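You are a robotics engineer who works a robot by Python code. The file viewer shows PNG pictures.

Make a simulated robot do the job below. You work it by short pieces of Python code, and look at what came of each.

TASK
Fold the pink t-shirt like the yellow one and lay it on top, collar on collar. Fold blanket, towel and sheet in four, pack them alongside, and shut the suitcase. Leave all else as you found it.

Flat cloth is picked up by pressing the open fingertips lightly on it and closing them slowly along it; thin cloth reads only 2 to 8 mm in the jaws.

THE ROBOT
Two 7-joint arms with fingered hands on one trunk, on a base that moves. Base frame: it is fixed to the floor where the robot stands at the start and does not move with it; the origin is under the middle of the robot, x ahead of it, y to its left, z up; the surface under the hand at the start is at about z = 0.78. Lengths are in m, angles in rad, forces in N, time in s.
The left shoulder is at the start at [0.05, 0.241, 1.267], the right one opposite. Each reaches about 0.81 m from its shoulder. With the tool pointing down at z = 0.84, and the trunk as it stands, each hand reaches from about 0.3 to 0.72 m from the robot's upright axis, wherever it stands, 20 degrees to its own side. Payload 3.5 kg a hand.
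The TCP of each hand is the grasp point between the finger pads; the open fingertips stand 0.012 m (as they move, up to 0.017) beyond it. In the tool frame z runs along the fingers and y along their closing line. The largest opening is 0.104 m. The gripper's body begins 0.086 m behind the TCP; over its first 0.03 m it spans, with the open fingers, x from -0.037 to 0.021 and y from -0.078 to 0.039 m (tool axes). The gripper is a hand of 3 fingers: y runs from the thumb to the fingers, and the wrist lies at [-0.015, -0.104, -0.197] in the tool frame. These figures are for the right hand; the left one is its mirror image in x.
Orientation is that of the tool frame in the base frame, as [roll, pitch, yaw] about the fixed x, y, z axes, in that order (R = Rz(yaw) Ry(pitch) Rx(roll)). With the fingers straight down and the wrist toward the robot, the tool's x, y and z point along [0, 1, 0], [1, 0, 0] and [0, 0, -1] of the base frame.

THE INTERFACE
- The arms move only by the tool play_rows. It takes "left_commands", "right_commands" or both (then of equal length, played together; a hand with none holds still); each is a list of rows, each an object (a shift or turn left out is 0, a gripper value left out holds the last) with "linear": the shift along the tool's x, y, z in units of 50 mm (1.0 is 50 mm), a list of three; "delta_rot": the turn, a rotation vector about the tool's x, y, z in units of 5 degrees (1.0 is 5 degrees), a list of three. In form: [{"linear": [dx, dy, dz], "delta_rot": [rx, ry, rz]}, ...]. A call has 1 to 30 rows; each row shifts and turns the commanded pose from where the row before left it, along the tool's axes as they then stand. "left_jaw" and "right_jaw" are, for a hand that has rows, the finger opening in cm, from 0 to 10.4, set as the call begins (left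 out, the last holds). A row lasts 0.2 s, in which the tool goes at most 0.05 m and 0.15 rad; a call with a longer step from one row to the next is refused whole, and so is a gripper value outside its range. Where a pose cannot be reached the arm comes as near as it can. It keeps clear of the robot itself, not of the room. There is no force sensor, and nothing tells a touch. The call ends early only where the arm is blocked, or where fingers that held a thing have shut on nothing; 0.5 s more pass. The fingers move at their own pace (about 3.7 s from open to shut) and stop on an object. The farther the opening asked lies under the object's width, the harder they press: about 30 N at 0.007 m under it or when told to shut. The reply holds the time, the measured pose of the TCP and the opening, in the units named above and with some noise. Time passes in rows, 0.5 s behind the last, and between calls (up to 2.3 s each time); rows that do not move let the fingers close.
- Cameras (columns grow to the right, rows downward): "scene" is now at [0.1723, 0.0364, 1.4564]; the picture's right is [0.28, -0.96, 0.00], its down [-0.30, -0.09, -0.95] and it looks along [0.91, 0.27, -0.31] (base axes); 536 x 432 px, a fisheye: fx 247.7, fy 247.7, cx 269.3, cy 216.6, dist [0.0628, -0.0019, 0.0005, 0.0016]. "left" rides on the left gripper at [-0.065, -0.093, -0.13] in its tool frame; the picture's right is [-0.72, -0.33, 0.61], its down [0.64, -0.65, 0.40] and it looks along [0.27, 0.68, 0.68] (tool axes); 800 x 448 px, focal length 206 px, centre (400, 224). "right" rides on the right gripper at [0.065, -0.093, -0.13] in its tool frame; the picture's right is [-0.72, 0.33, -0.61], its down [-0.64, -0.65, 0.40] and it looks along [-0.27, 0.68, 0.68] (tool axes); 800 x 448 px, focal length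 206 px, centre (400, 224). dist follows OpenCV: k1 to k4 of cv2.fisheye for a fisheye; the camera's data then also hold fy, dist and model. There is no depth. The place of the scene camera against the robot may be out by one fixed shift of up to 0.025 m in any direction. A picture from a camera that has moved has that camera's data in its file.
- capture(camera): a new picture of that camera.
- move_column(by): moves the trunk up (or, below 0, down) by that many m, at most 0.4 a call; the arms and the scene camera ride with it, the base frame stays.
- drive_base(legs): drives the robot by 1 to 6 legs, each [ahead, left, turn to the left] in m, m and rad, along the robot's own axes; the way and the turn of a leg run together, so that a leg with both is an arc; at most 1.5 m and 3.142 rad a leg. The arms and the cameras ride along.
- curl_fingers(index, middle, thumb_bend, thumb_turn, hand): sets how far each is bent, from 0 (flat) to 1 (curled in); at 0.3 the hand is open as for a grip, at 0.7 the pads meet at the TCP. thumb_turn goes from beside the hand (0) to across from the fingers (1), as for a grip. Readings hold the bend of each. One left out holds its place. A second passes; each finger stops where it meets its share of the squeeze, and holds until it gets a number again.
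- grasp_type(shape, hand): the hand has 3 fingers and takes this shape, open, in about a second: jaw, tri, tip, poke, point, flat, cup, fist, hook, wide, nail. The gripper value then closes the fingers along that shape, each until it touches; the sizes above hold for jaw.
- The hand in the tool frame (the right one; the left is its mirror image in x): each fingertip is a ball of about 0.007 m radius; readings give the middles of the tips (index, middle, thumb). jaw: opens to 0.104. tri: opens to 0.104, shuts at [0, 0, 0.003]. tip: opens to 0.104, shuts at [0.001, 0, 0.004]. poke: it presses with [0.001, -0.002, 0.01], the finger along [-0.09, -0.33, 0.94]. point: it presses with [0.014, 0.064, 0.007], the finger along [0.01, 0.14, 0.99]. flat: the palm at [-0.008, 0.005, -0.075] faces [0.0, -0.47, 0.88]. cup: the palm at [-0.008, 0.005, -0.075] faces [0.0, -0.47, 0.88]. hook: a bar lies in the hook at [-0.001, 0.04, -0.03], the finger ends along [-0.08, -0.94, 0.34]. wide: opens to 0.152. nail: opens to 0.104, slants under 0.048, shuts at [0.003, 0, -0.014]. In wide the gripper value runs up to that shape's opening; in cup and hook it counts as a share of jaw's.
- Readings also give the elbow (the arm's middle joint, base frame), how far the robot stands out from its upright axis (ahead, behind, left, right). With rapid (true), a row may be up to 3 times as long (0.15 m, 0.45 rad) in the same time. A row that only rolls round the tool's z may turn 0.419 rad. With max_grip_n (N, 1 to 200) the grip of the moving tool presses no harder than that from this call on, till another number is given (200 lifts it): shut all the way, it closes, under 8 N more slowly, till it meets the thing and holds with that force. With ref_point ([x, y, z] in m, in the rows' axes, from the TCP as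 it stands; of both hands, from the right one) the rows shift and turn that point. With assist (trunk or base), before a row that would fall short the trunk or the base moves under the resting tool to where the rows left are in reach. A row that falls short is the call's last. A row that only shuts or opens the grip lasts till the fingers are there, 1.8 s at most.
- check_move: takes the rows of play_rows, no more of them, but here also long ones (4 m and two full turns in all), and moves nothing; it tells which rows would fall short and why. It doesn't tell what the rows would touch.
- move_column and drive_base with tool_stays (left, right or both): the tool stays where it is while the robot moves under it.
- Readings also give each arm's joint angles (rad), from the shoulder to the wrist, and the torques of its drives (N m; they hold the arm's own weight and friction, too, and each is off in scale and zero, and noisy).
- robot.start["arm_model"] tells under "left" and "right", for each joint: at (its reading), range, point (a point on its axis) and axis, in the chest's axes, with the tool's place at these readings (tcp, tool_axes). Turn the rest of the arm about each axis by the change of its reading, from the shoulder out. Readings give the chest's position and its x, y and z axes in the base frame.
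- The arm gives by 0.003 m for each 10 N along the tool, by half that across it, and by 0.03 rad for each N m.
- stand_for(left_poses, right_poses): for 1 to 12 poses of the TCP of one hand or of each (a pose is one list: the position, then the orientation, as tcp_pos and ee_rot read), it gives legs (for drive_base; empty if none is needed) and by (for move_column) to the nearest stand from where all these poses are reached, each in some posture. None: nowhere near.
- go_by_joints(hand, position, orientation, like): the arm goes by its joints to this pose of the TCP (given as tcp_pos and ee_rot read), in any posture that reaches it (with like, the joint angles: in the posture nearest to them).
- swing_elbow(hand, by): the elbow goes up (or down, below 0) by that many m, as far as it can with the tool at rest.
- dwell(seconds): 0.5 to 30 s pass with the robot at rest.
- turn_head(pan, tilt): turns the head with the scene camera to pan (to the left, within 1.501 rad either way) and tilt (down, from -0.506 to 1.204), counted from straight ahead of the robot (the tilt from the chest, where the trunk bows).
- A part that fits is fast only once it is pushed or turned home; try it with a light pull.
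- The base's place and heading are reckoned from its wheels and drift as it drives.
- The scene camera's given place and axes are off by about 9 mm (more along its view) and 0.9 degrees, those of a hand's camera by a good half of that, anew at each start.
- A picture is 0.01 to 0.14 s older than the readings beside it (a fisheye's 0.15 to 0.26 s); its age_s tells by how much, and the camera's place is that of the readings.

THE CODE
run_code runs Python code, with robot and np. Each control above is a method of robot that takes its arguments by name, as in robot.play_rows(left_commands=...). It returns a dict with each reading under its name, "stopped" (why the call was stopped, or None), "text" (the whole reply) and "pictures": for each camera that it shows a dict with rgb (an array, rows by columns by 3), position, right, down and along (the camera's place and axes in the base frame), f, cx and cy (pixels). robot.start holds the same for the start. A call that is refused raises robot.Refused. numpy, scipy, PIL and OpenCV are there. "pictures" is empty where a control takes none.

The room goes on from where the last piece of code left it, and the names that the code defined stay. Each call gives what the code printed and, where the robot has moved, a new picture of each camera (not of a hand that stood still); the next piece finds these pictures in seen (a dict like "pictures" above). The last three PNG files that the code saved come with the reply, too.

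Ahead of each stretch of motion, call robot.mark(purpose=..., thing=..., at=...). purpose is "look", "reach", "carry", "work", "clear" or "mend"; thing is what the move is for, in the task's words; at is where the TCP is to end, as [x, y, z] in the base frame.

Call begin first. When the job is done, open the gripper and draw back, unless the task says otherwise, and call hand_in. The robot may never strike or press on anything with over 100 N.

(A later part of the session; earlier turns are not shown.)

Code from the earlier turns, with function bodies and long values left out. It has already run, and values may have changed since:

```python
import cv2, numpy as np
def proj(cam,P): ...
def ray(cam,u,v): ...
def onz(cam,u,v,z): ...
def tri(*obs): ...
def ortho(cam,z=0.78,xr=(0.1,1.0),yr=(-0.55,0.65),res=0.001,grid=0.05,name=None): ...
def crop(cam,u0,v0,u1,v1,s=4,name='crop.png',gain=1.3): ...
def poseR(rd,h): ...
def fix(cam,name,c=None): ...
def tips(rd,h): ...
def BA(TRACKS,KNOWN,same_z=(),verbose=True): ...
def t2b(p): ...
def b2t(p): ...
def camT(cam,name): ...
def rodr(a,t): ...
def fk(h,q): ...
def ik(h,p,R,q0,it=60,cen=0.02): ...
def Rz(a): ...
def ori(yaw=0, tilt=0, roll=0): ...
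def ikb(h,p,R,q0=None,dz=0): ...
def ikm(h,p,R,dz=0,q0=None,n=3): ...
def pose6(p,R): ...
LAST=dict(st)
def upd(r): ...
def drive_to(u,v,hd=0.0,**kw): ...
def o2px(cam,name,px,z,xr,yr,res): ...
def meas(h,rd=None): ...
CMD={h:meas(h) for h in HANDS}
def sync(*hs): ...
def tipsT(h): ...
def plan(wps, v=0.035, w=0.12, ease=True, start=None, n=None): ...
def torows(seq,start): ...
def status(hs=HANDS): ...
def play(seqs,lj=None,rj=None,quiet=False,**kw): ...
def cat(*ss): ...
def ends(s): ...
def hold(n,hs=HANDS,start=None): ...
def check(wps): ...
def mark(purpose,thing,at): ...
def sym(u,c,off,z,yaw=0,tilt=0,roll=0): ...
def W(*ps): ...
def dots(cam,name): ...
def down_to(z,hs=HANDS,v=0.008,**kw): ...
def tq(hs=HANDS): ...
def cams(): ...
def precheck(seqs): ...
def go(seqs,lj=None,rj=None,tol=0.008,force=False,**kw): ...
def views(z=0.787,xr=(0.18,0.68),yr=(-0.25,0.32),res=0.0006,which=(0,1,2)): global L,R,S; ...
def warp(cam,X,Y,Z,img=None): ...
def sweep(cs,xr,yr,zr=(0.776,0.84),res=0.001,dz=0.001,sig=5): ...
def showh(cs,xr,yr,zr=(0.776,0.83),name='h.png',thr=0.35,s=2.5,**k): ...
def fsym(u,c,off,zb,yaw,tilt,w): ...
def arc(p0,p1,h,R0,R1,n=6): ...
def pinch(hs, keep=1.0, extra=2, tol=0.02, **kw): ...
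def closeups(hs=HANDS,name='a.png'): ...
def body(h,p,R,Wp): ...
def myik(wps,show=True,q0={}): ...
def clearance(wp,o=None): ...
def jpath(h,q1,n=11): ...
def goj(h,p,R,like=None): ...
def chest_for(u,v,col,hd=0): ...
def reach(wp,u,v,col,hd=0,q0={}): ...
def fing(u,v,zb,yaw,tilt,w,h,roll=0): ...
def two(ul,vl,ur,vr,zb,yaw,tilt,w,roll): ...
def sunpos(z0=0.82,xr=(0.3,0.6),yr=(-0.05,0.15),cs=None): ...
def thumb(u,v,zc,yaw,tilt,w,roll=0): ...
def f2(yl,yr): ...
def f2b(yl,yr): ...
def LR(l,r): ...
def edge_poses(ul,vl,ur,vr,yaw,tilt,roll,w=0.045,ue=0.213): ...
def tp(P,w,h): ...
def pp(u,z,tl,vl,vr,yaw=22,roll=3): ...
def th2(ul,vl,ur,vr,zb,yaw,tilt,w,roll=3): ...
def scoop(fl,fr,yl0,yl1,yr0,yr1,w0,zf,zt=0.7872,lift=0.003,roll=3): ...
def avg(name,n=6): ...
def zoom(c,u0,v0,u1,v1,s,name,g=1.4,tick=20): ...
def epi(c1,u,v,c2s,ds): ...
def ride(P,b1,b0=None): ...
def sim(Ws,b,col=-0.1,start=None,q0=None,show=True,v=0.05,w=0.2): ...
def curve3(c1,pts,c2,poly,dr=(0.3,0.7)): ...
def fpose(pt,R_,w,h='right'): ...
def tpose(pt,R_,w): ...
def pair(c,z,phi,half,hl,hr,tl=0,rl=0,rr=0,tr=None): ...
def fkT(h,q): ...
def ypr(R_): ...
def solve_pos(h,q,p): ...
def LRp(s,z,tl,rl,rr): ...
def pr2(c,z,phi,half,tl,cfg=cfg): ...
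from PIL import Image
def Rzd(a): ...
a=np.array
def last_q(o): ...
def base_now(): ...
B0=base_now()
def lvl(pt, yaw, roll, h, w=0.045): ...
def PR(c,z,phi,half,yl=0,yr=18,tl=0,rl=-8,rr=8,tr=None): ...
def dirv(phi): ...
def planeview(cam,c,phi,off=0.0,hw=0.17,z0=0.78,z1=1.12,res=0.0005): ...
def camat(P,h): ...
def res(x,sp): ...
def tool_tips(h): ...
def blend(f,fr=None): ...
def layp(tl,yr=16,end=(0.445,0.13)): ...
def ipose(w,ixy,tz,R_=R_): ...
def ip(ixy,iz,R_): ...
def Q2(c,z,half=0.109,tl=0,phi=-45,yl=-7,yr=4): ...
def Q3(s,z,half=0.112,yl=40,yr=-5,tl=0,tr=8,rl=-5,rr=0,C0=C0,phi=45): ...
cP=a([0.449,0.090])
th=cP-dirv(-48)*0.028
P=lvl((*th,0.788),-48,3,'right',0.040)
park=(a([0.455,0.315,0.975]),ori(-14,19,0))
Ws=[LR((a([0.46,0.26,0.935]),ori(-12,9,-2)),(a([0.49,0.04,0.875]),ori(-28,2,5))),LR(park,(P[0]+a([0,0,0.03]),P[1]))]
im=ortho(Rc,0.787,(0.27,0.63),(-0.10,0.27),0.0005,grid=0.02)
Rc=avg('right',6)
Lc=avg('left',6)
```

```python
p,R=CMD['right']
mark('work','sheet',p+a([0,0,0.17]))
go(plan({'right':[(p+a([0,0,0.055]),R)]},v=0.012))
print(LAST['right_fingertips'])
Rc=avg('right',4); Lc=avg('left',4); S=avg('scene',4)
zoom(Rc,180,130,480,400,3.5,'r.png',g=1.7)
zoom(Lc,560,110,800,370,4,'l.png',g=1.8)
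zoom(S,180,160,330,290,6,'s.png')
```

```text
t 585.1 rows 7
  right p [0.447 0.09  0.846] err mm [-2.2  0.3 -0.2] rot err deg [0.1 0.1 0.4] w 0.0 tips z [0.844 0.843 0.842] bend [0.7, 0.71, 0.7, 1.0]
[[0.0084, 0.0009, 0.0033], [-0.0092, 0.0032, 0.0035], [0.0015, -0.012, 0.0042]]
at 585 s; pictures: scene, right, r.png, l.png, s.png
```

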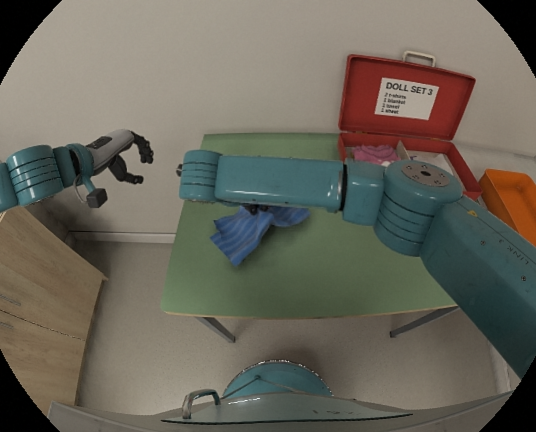

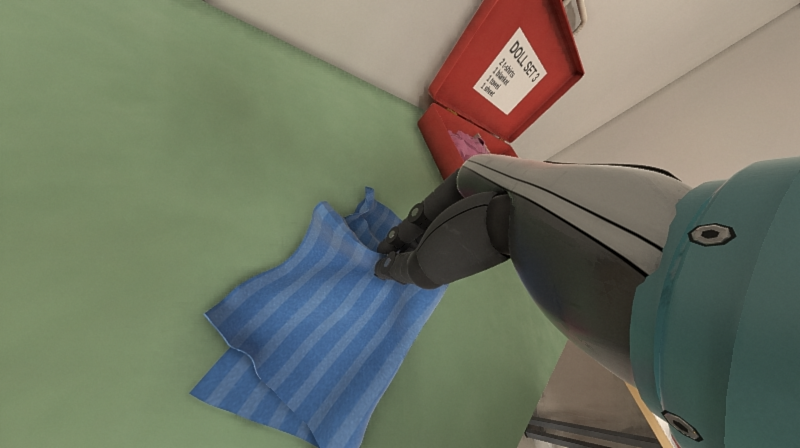

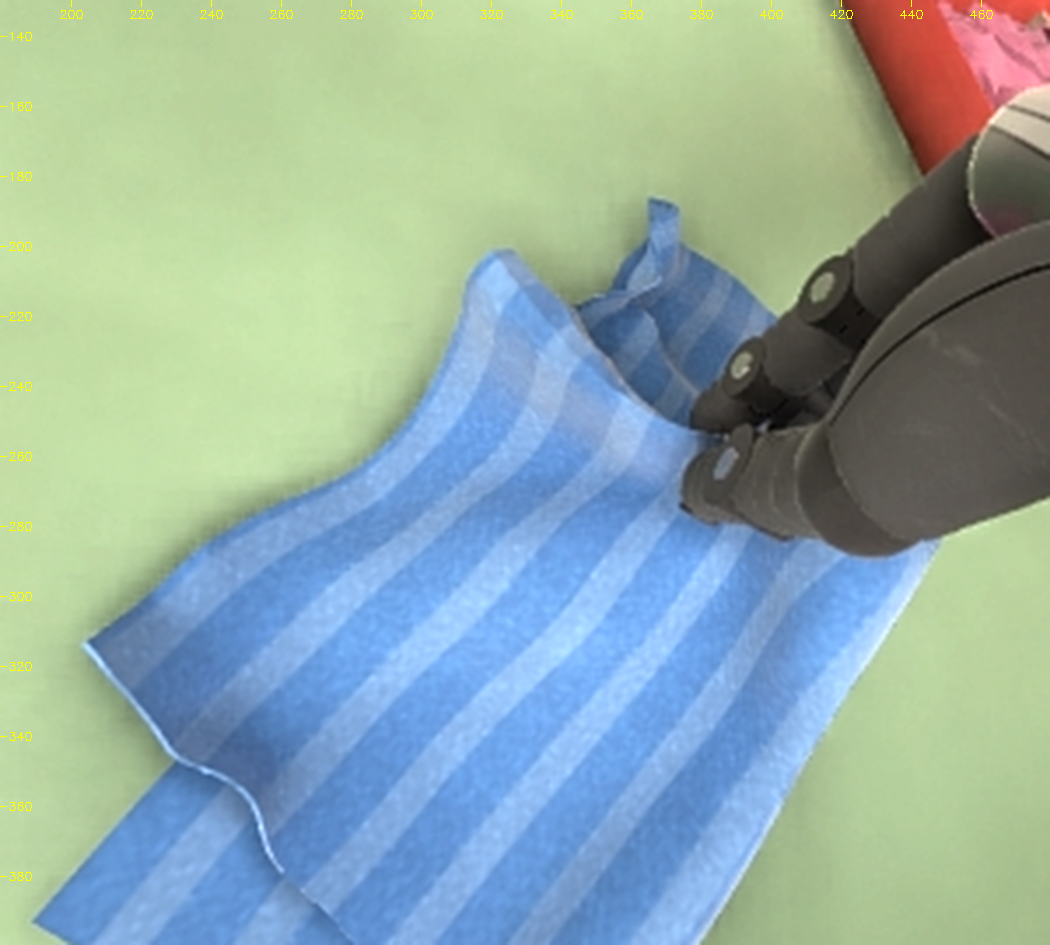

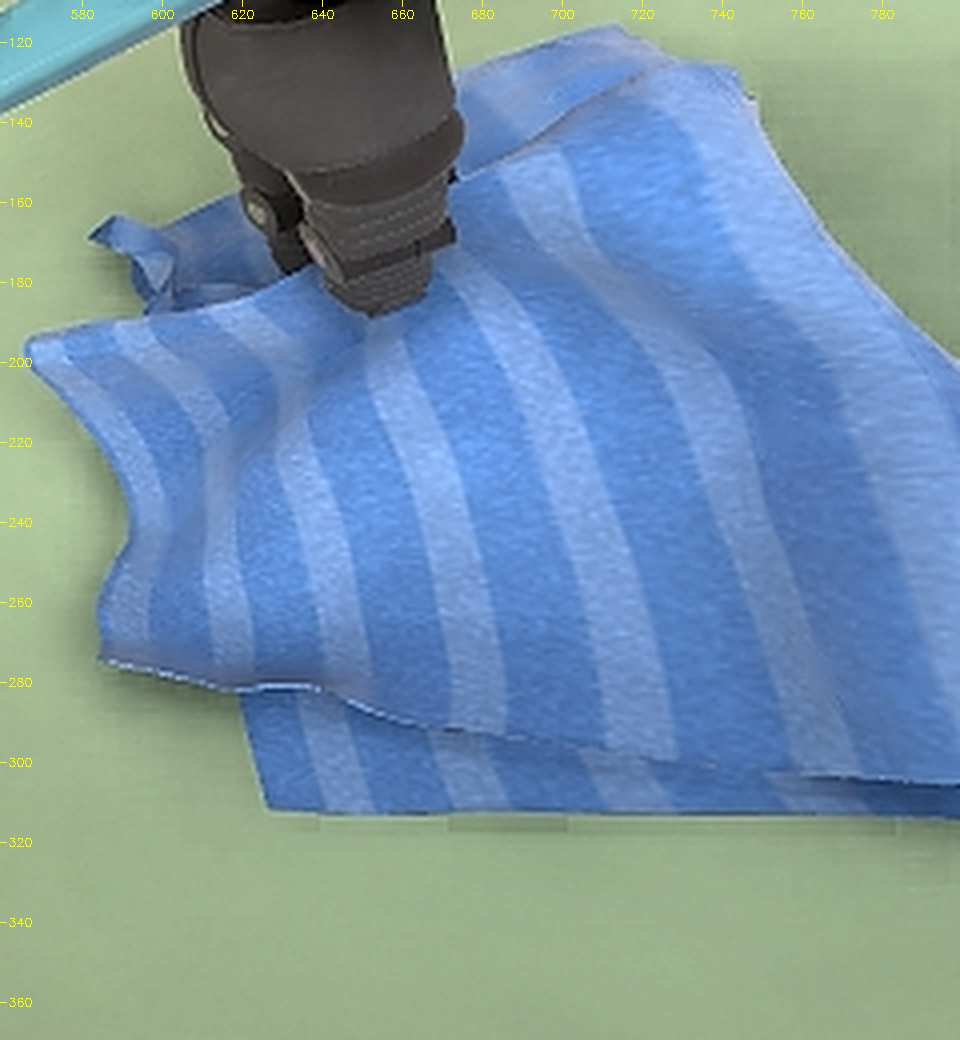

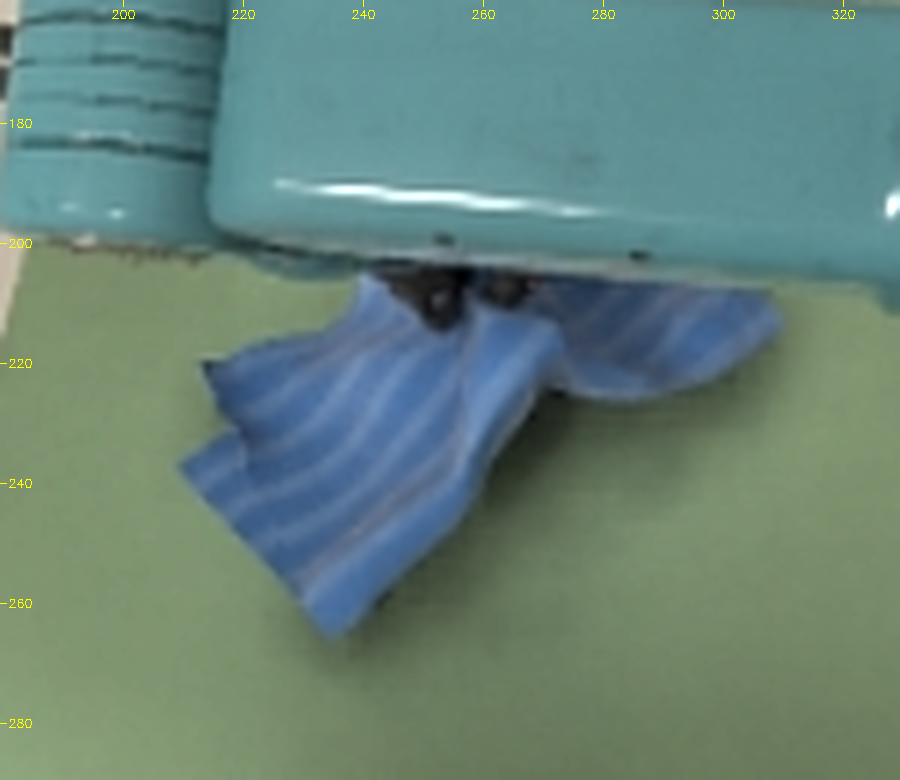

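```python
p,R=CMD['right']
carry=(a([0.50,-0.055,1.0]),ori(5,6,0))
Wr=[(p+a([0,0,0.06]),R),(p+a([0.005,-0.015,0.115]),ori(-42,1,2)),(a([0.48,0.01,0.992]),ori(-16,4,1)),carry]
sim([LR(CMD['left'],x) for x in Wr],B0,start=CMD)
mark('carry','sheet',(0.59,-0.455,0.83))
go(plan({'right':Wr},v=0.02,w=0.08))
print(LAST['right_fingertips'])
Rc=avg('right',4); Lc=avg('left',4); S=avg('scene',6)
zoom(Rc,230,150,480,400,4,'r.png',g=1.7)
zoom(Lc,480,20,760,250,4,'l.png',g=1.8)
zoom(S,280,110,380,230,8,'s.png')
```

```text
l 32 32 32 32 32 32 32
   r 20 24 34 45 57 67 65
   c  7  7  9 13 16 20 25
t 589.5 rows 19
  right p [ 0.499 -0.054  1.   ] err mm [-0.7  0.6  0.2] rot err deg [-0.1 -0.   0.4] w 0.0 tips z [0.997 0.997 0.995] bend [0.7, 0.71, 0.7, 1.0]
[[0.0084, 0.0009, 0.0033], [-0.0092, 0.0032, 0.0035], [0.0015, -0.012, 0.0042]]
at 590 s; pictures: scene, right, r.png, l.png, s.png
```

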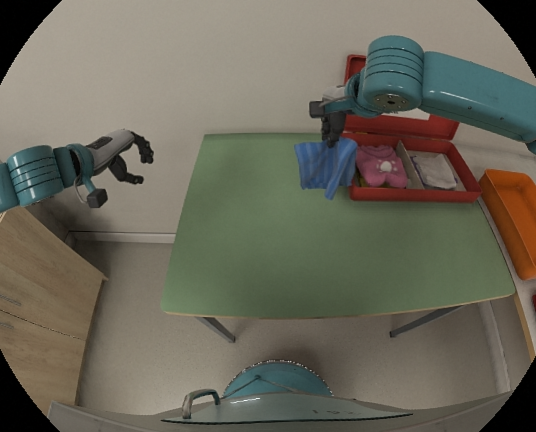

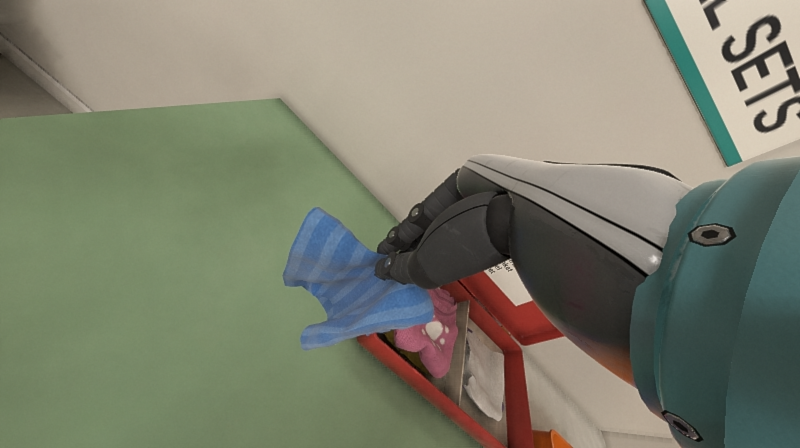

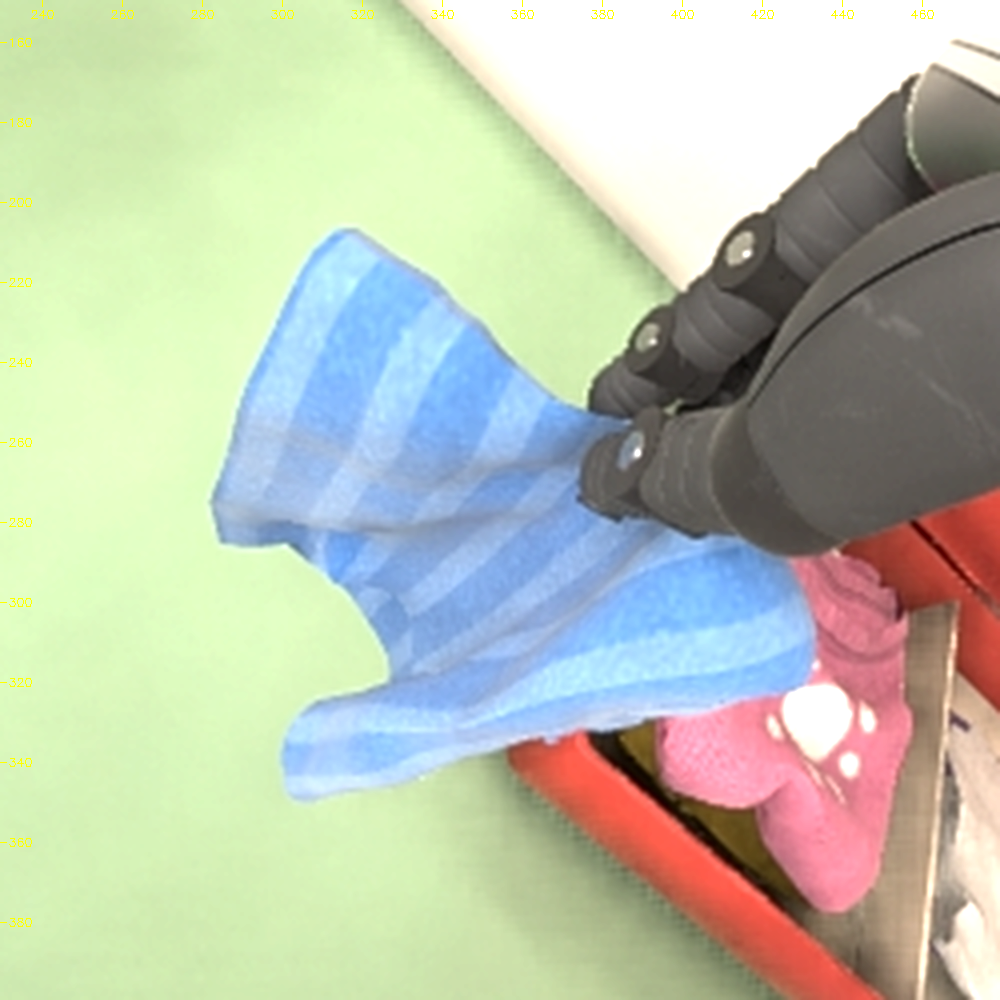

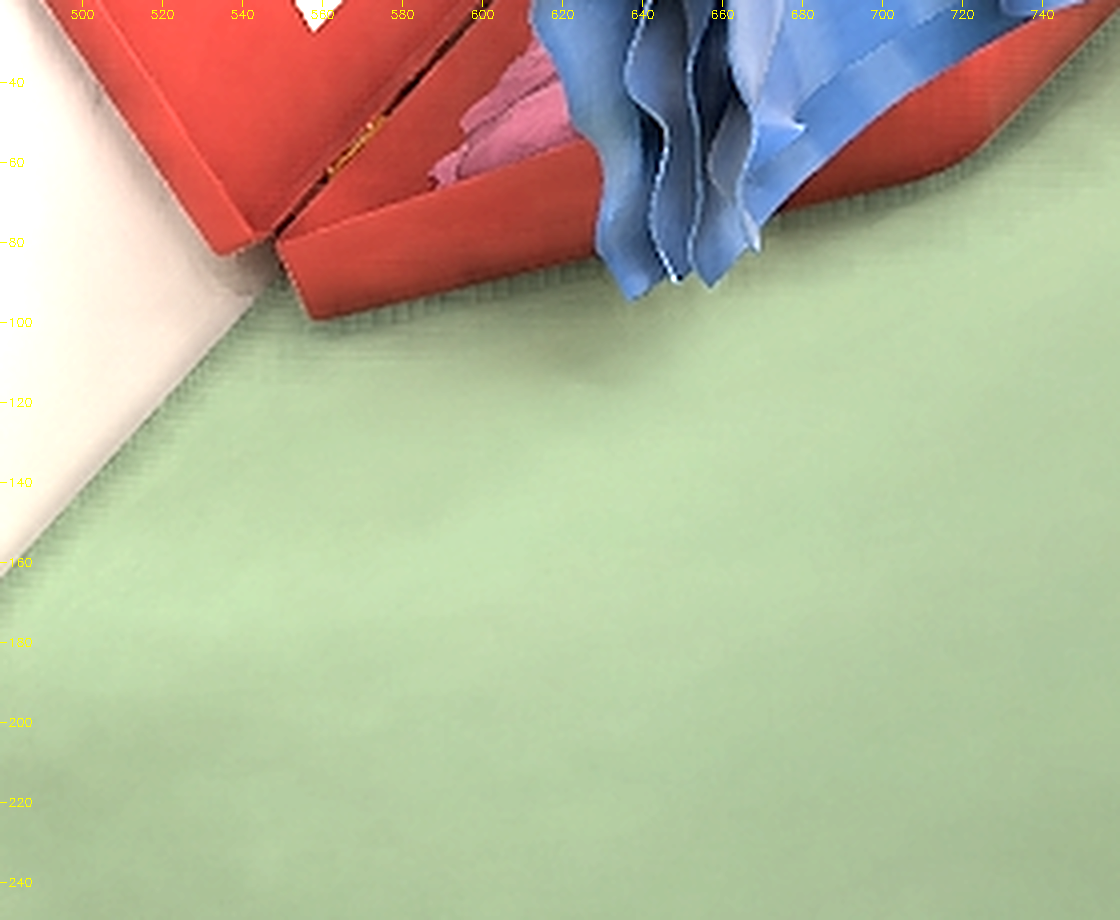

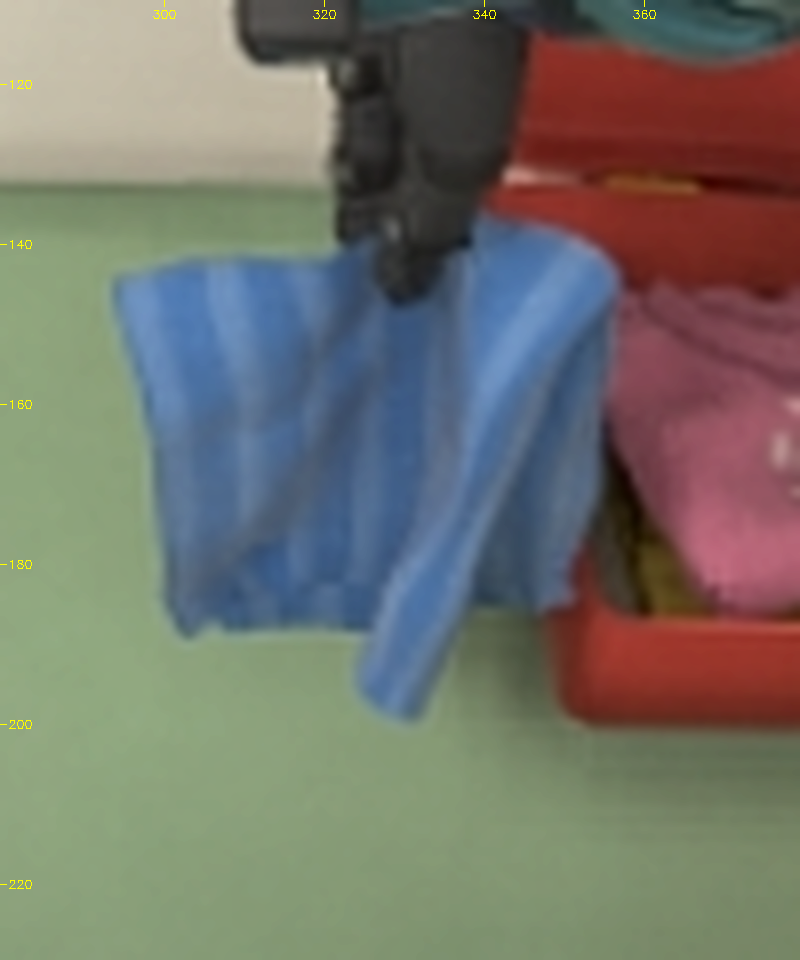

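```python
p,R=CMD['right']
for nm,s_,r_ in (('flap corner',(331,199.5),(305,349)),('flap bend',(324,195),(300,336)),('ridge R',(356.5,145),(432,312)),('ridge L',(294,145),(313,207)),('T',(303,189),(284,284)),('mid bottom',(324,188),(327,315)),('far R',(351,184),(367,335))):
    q,e=tri((S,*s_),(Rc,*r_)); print(nm,q.round(3),(q-p).round(3),e)
for l in ((637,94),(649,90),(657,91),(669,82)):
    q=onz(Lc,*l,0.865); print(l,q.round(3),proj(S,q).round(1))
zoom(Lc,560,0,800,130,5,'l.png',g=1.8)
```

```text
flap corner [ 0.445 -0.069  0.874] [-0.055 -0.014 -0.126] [0.0, 0.0]
flap bend [ 0.448 -0.053  0.886] [-0.052  0.002 -0.114] [0.0013, 0.0013]
ridge R [ 0.483 -0.106  0.997] [-0.017 -0.051 -0.003] [0.0018, 0.0018]
ridge L [0.489 0.016 0.987] [-0.011  0.071 -0.013] [0.0003, 0.0003]
T [ 0.482 -0.01   0.866] [-0.018  0.045 -0.134] [0.0004, 0.0004]
mid bottom [ 0.484 -0.064  0.869] [-0.016 -0.009 -0.131] [0.0049, 0.0049]
far R [ 0.494 -0.125  0.871] [-0.006 -0.07  -0.129] [0.0001, 0.0001]
(637, 94) [ 0.502 -0.     0.865] [297.9 182.8]
(649, 90) [ 0.493 -0.003  0.865] [299.4 185.6]
(657, 91) [0.484 0.001 0.865] [297.6 188.5]
(669, 82) [ 0.481 -0.01   0.865] [302.7 189.6]
at 590 s; pictures: l.png
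```

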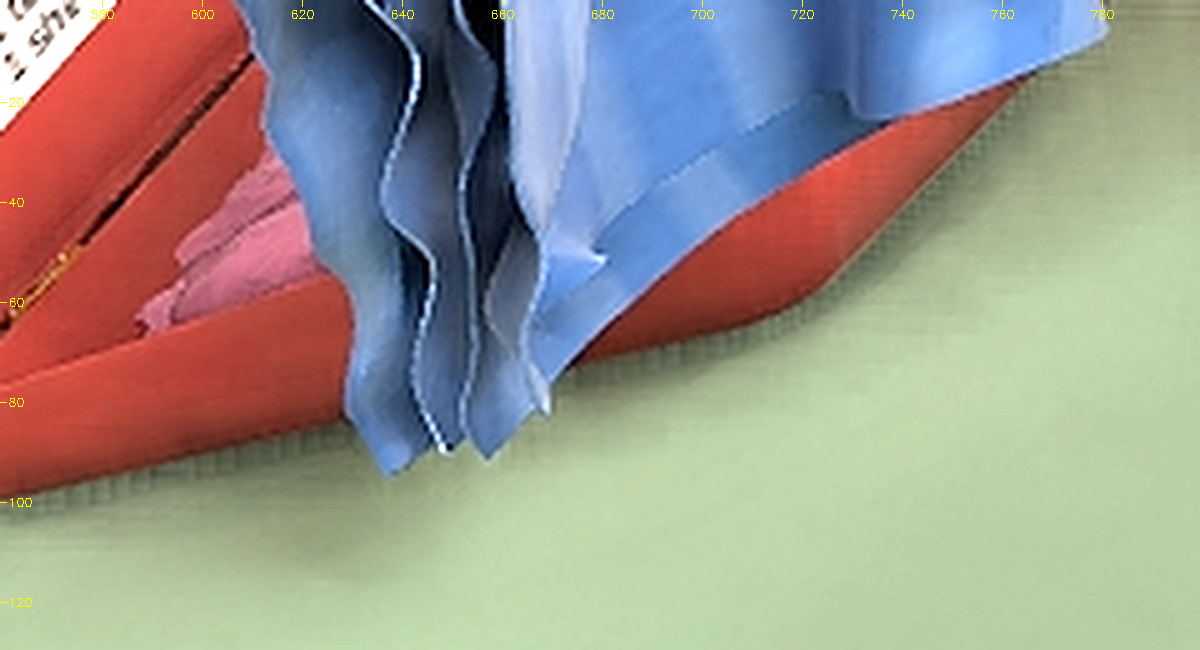

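```python
def layc(tl,v=-0.457,yaw=0):
    return [(a([0.565,v,0.975]),ori(yaw,5,0)),(a([0.58,v,0.945]),ori(yaw,5,0)),(a([0.625,v,0.91]),ori(yaw,tl*0.5,0)),(a([0.67,v,0.865]),ori(yaw,tl*0.85,0)),(a([0.692,v,0.832]),ori(yaw,tl,0)),(a([0.708,v,0.832]),ori(yaw,tl+4,0))]
for b in ((-0.025,-0.27,0),(-0.025,-0.31,-5),(-0.025,-0.25,-5),(-0.025,-0.25,5)):
    st=ride(CMD,b); print(b,st['right'][0].round(3),st['left'][0].round(3))
    for tl in (12,20):
        sim([LR(st['left'],x) for x in layc(tl)],b)
print({k:LAST[k] for k in LAST if 'stand' in k or 'out' in k})
```

```text
(-0.025, -0.27, 0) [ 0.554 -0.37   1.   ] [ 0.509 -0.     0.975]
   l 32 32 32 32 32 32 32
   r 63 65 75 84 83 82 82
   c 31 33 33 34 34 34 35
   l 32 32 32 32 32 32 32
   r 63 65 74 84 83 83 86
   c 31 33 33 34 34 34 35
(-0.025, -0.31, -5) [ 0.543 -0.461  1.   ] [ 0.531 -0.088  0.975]
   l 32 32 32 32 32 32
   r 80 86 80 72 63 54
   c 25 26 26 25 25 26
   l 32 32 32 32 32 32
   r 80 86 82 76 69 60
   c 25 26 26 25 26 26
(-0.025, -0.25, -5) [ 0.543 -0.401  1.   ] [ 0.531 -0.028  0.975]
   l 32 32 32 32 32 32
   r 71 81 85 84 79 68
   c 30 31 32 31 31 32
   l 32 32 32 32 32 32
   r 71 81 85 84 84 74
   c 30 31 32 31 31 32
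(-0.025, -0.25, 5) [ 0.561 -0.3    1.   ] [0.484 0.065 0.975]
   l 32 32 32 32 32 32 32 32
   r 57 54 55 60 77 82 81 83
   c 32 36 37 37 37 37 37 37
   l 32 32 32 32 32 32 32 32
   r 57 54 55 60 73 82 82 87
   c 32 36 37 37 37 37 37 37
{'stands out': [0.62, 0.24, 0.59, 0.44], "left joints allow a turn about the tool's z of": [0.349, -2.094], "right joints allow a turn about the tool's z of": [2.269, -2.443], 'right hand out of reach, approached as far as the arm can': 'row 6 (row 6: joint 3, 5 at its end (1 is at the shoulder); short by 0.016 m and 0.017 rad)'}
at 590 s; pictures: none, as the robot has not moved
```

```python
drive_to(-0.025,-0.31,-5); sync(); B0=base_now(); print(B0); status()
print(LAST['right_fingertips'])
Rc=avg('right',4); Lc=avg('left',4); S=avg('scene',6)
zoom(Rc,200,60,560,420,3,'r.png',g=1.5)
zoom(Lc,400,0,800,260,3,'l.png',g=1.7)
zoom(S,180,60,400,260,5,'s.png')
```

```text
base [-0.022 -0.302] -5.09
(-0.022222544957838486, -0.3022724077642497, -5.0861674377613255)
  left p [ 0.529 -0.083  0.974] err mm [0. 0. 0.] rot err deg [0. 0. 0.] w 0.0277 tips z [0.978 0.976 0.964] bend [0.59, 0.59, 0.6, 1.0]
  right p [ 0.54  -0.455  1.   ] err mm [0. 0. 0.] rot err deg [0. 0. 0.] w 0.0 tips z [0.997 0.997 0.995] bend [0.7, 0.71, 0.7, 1.0]
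[[0.0084, 0.0009, 0.0033], [-0.0092, 0.0032, 0.0035], [0.0015, -0.012, 0.0042]]
at 594 s; pictures: scene, right, left, r.png, l.png, s.png
```

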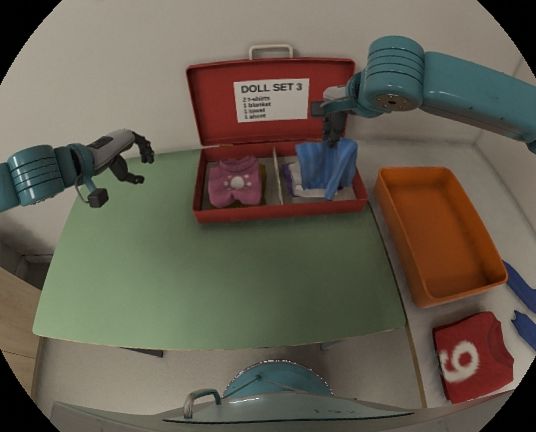

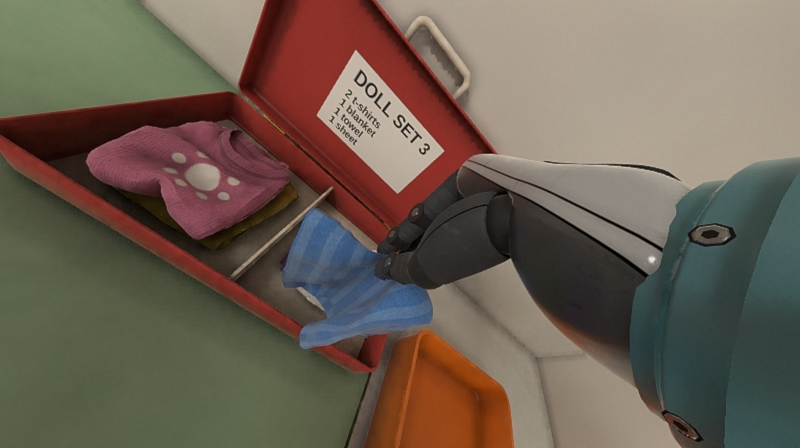

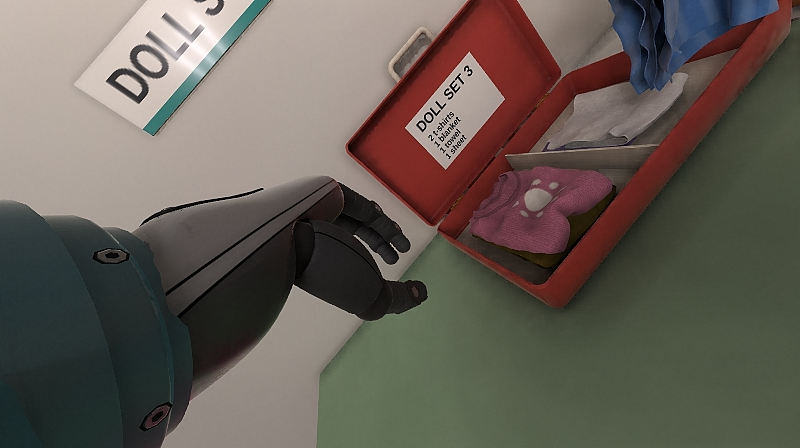

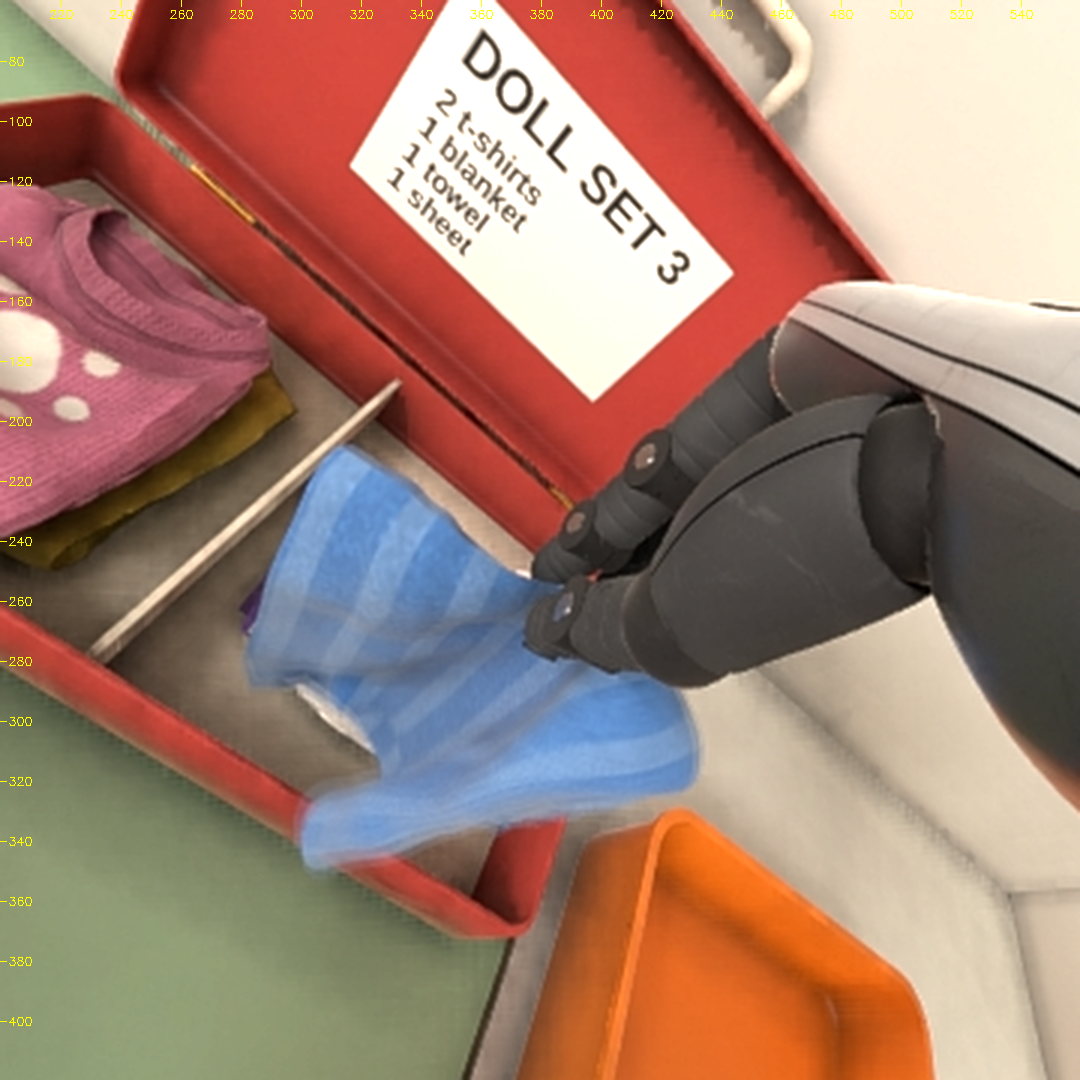

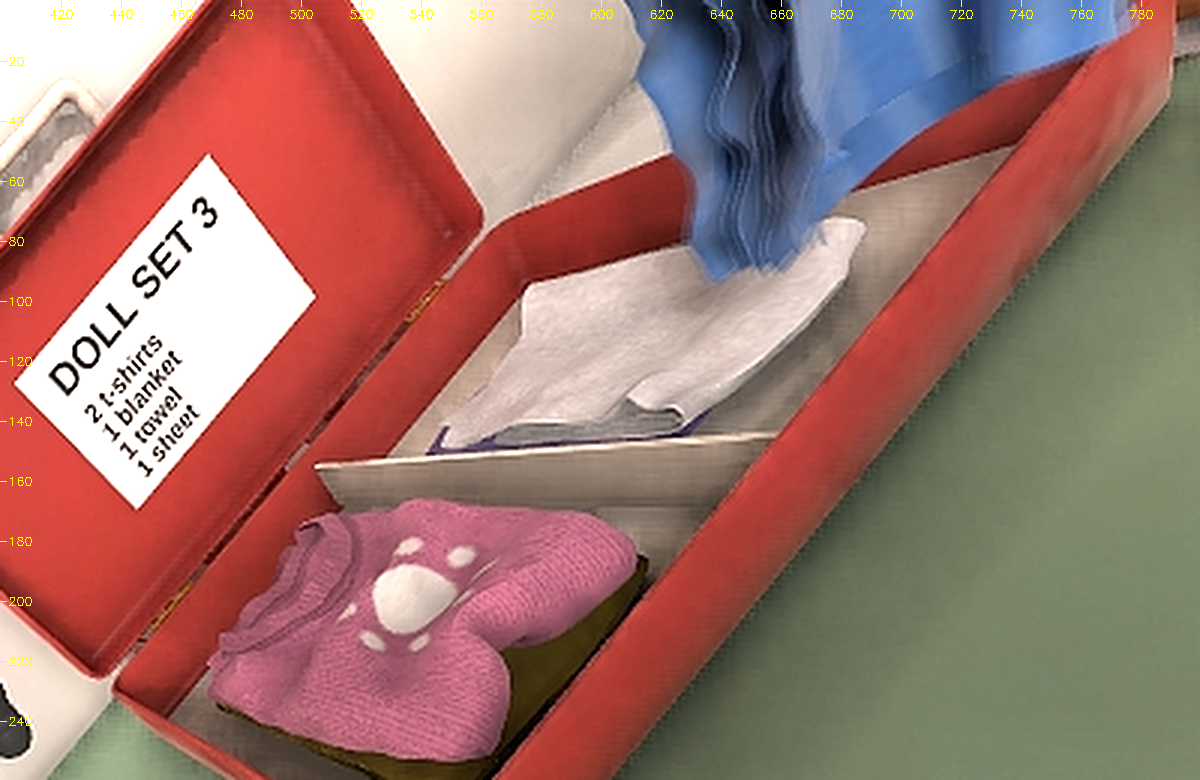

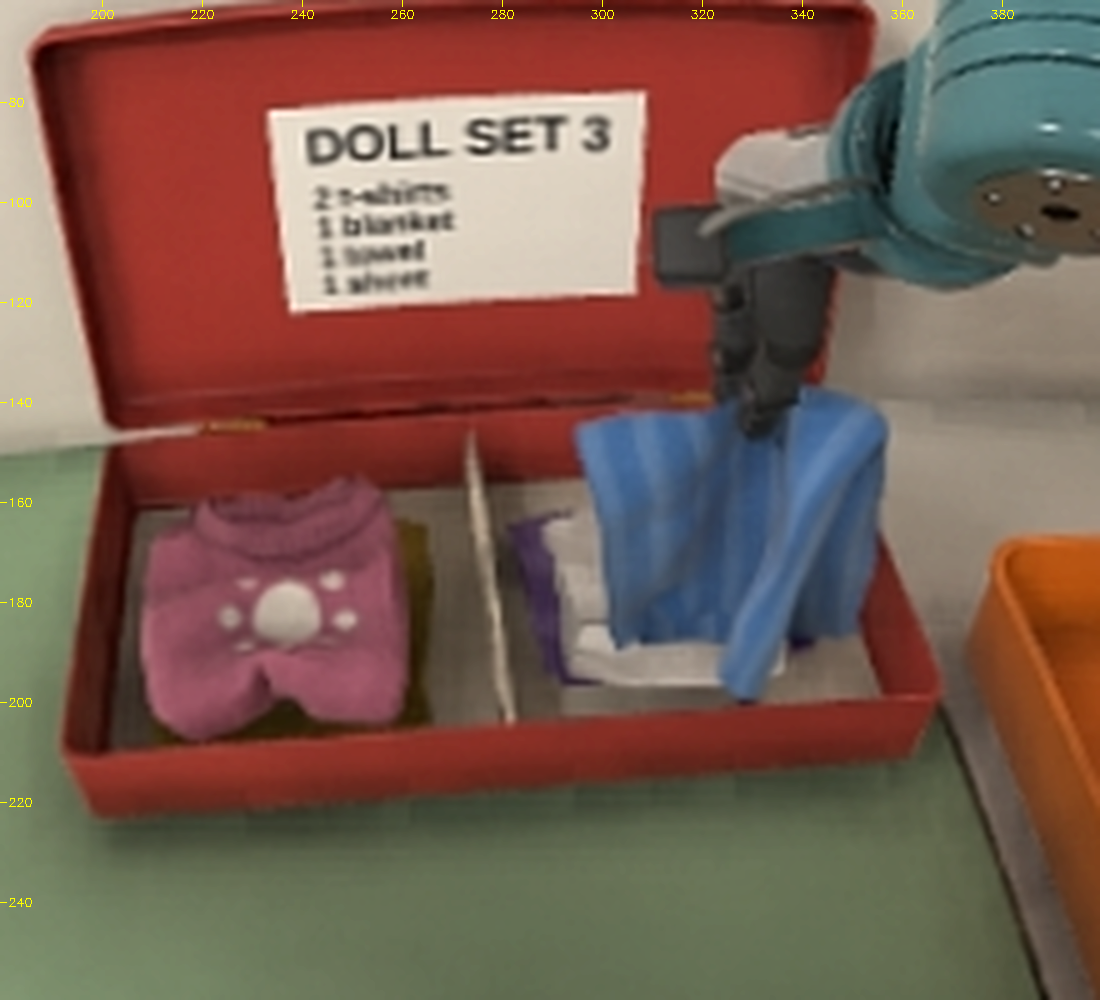

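```python
print('div back',tri((S,274,146),(Lc,505,155),(Rc,333,187)))
print('label TL',tri((S,233,82),(Lc,404,127)),'BR',tri((S,307,118.5),(Lc,505,98.5),(Rc,397,194)),'TR',tri((S,309,77.5),(Lc,469,51),(Rc,444,150.5)),'BL',tri((S,237.5,122),(Lc,445,169),(Rc,316,115)))
print('FR top',onz(S,367,199,0.837).round(3),onz(Rc,375,369,0.837).round(3),'FL top',onz(S,192.5,210,0.837).round(3))
print('towel FL',tri((S,294,194),(Lc,627,141)),'BL',tri((S,287,164),(Lc,548,147)),'FR',tri((S,336,194),(Lc,687,75)), 'kink',tri((S,295.5,186),(Lc,609,128)))
print('towel BR',[onz(Lc,575,95,z).round(3) for z in (0.80,0.81,0.82)])
```

```text
div back (array([ 0.74 , -0.365,  0.823]), [0.0007, 0.0006, 0.0006])
label TL (array([ 0.795, -0.263,  1.008]), [0.0001, 0.0001]) BR (array([ 0.779, -0.465,  0.888]), [0.0005, 0.0003, 0.0003]) TR (array([ 0.797, -0.465,  1.008]), [0.0014, 0.0013, 0.0002]) BL (array([ 0.781, -0.264,  0.889]), [0.0009, 0.0004, 0.0006])
FR top [ 0.508 -0.569  0.837] [ 0.512 -0.572  0.837] FL top [ 0.515 -0.151  0.837]
towel FL (array([ 0.569, -0.399,  0.799]), [0.001, 0.001]) BL (array([ 0.675, -0.395,  0.807]), [0.0012, 0.0012]) FR (array([ 0.557, -0.508,  0.804]), [0.0002, 0.0002]) kink (array([ 0.584, -0.404,  0.819]), [0.0027, 0.0027])
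towel BR [array([ 0.716, -0.547,  0.8  ]), array([ 0.703, -0.53 ,  0.81 ]), array([ 0.691, -0.513,  0.82 ])]
at 594 s; pictures: none, as the robot has not moved
```

```python
v_=-0.459
Wr=[(a([0.562,v_,0.977]),ori(0,5,0)),(a([0.579,v_,0.947]),ori(0,4,0)),(a([0.624,v_,0.908]),ori(0,6,0)),(a([0.666,v_,0.866]),ori(0,8,0)),(a([0.689,v_,0.834]),ori(0,10,0))]
sim([LR(CMD['left'],x) for x in Wr],B0,start=CMD)
mark('carry','sheet',Wr[-1][0])
go(plan({'right':Wr},v=0.015,w=0.08))
Rc=avg('right',4); Lc=avg('left',4); S=avg('scene',6)
zoom(Rc,200,170,500,448,3.5,'r.png',g=1.7)
zoom(Lc,500,0,760,180,4.5,'l.png',g=1.7)
zoom(S,265,110,385,220,8,'s.png')
```

```text
l 29 29 29 29 29
   r 79 86 81 71 60
   c 26 26 26 26 26
t 597.8 rows 18
  right p [ 0.689 -0.459  0.834] err mm [-0.1  0.3  0.4] rot err deg [-0.2  0.1  0. ] w 0.0 tips z [0.831 0.832 0.828] bend [0.7, 0.71, 0.7, 1.0]
at 598 s; pictures: scene, right, r.png, l.png, s.png
```

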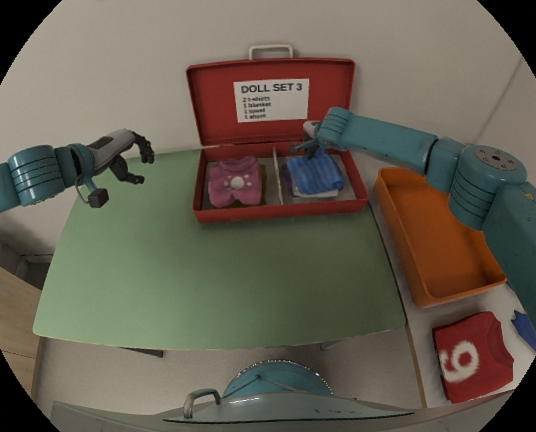

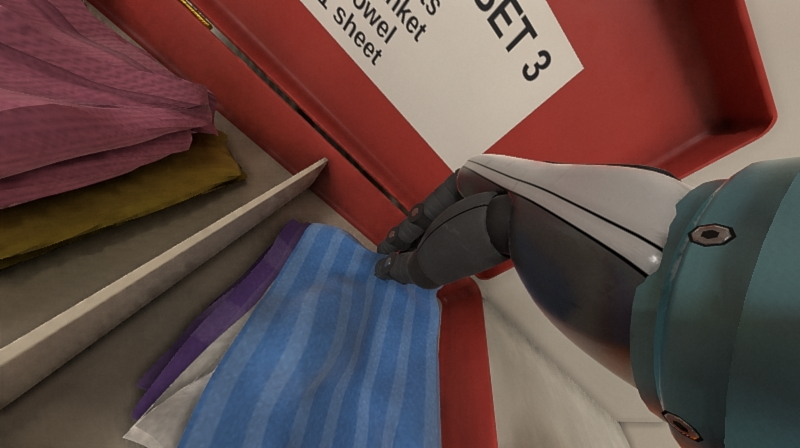

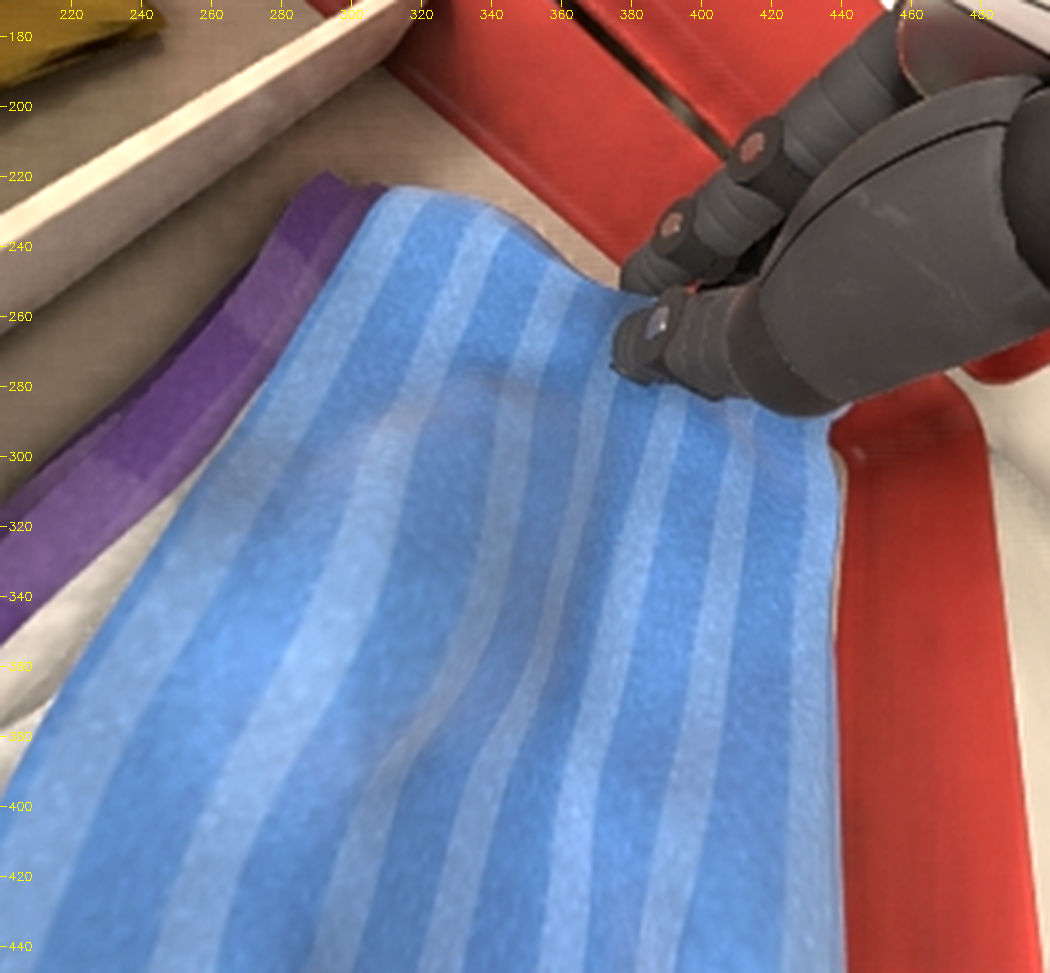

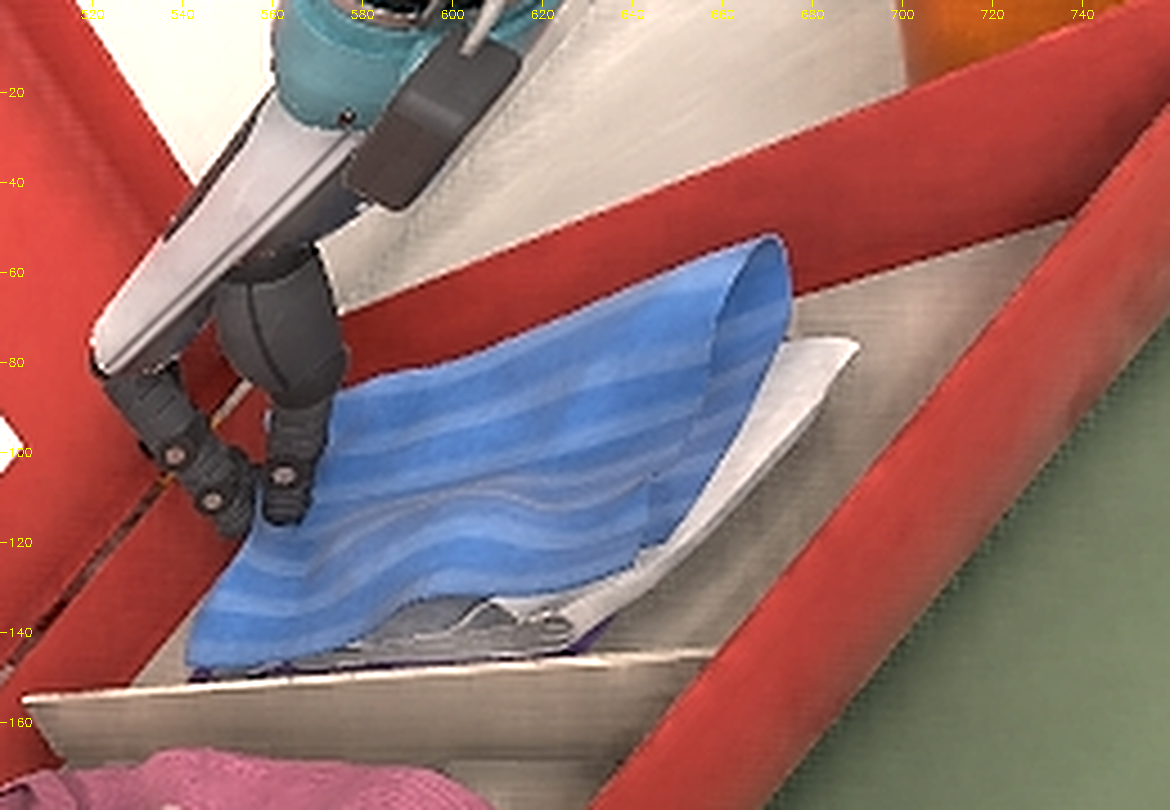

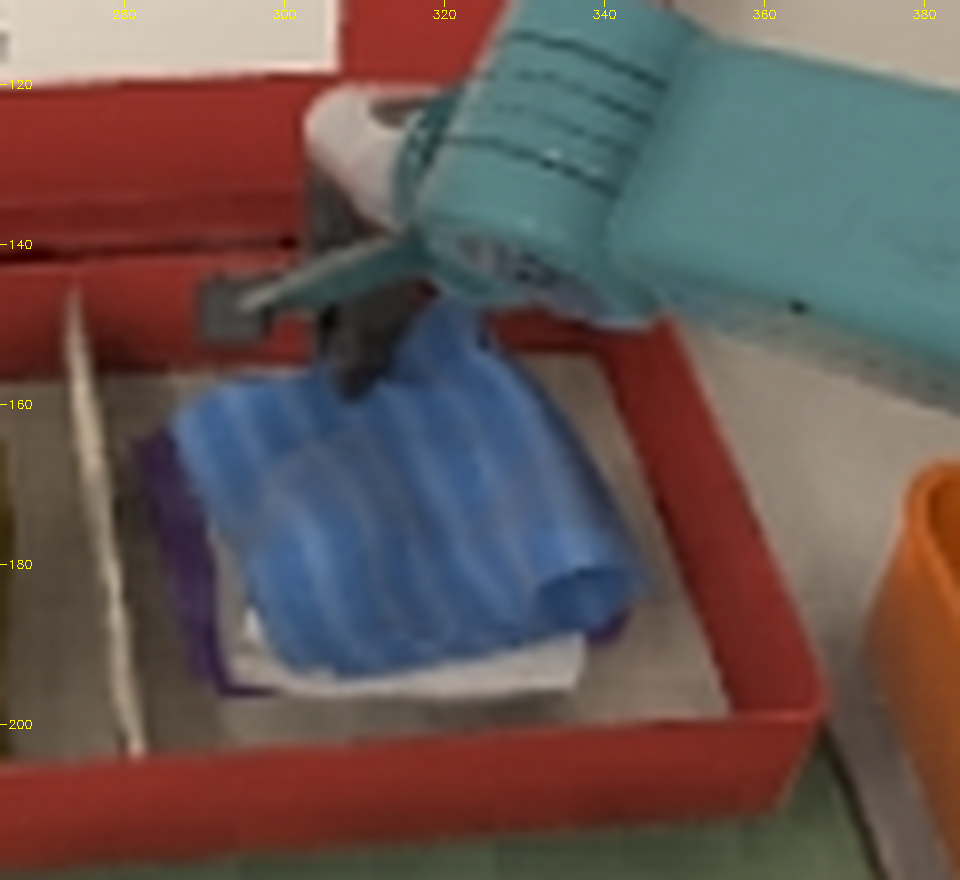

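```python
mark('clear','sheet',(0.68,-0.45,0.93))
s0=plan({'right':[(a([0.692,v_,0.827]),ori(0,12,0))]},n=2,ease=False)
go(s0)
s1=plan({'right':[(a([0.705,v_,0.827]),ori(0,15,0))]},n=5,ease=False)
s2=plan({'right':[(a([0.707,v_,0.855]),ori(0,18,0)),(a([0.69,-0.452,0.94]),ori(0,28,0))]},start=ends(s1),v=0.025)
go(cat(s1,s2),rj=2.0)
Rc=avg('right',4); Lc=avg('left',4); S=avg('scene',6)
zoom(Lc,500,0,760,180,4.5,'l.png',g=1.7)
zoom(S,185,130,385,230,6,'s.png')
```

```text
t 599.5 rows 2
  right p [ 0.692 -0.458  0.827] err mm [0.3 0.7 0.1] rot err deg [-0. -0. -0.] w 0.0 tips z [0.824 0.824 0.821] bend [0.7, 0.71, 0.7, 1.0]
t 602.9 rows 12
  right p [ 0.69  -0.451  0.94 ] err mm [-0.1  1.3 -0.2] rot err deg [-0.1  0.  -0.1] w 0.0209 tips z [0.944 0.944 0.928] bend [0.62, 0.62, 0.62, 1.0]
at 603 s; pictures: scene, right, l.png, s.png
```

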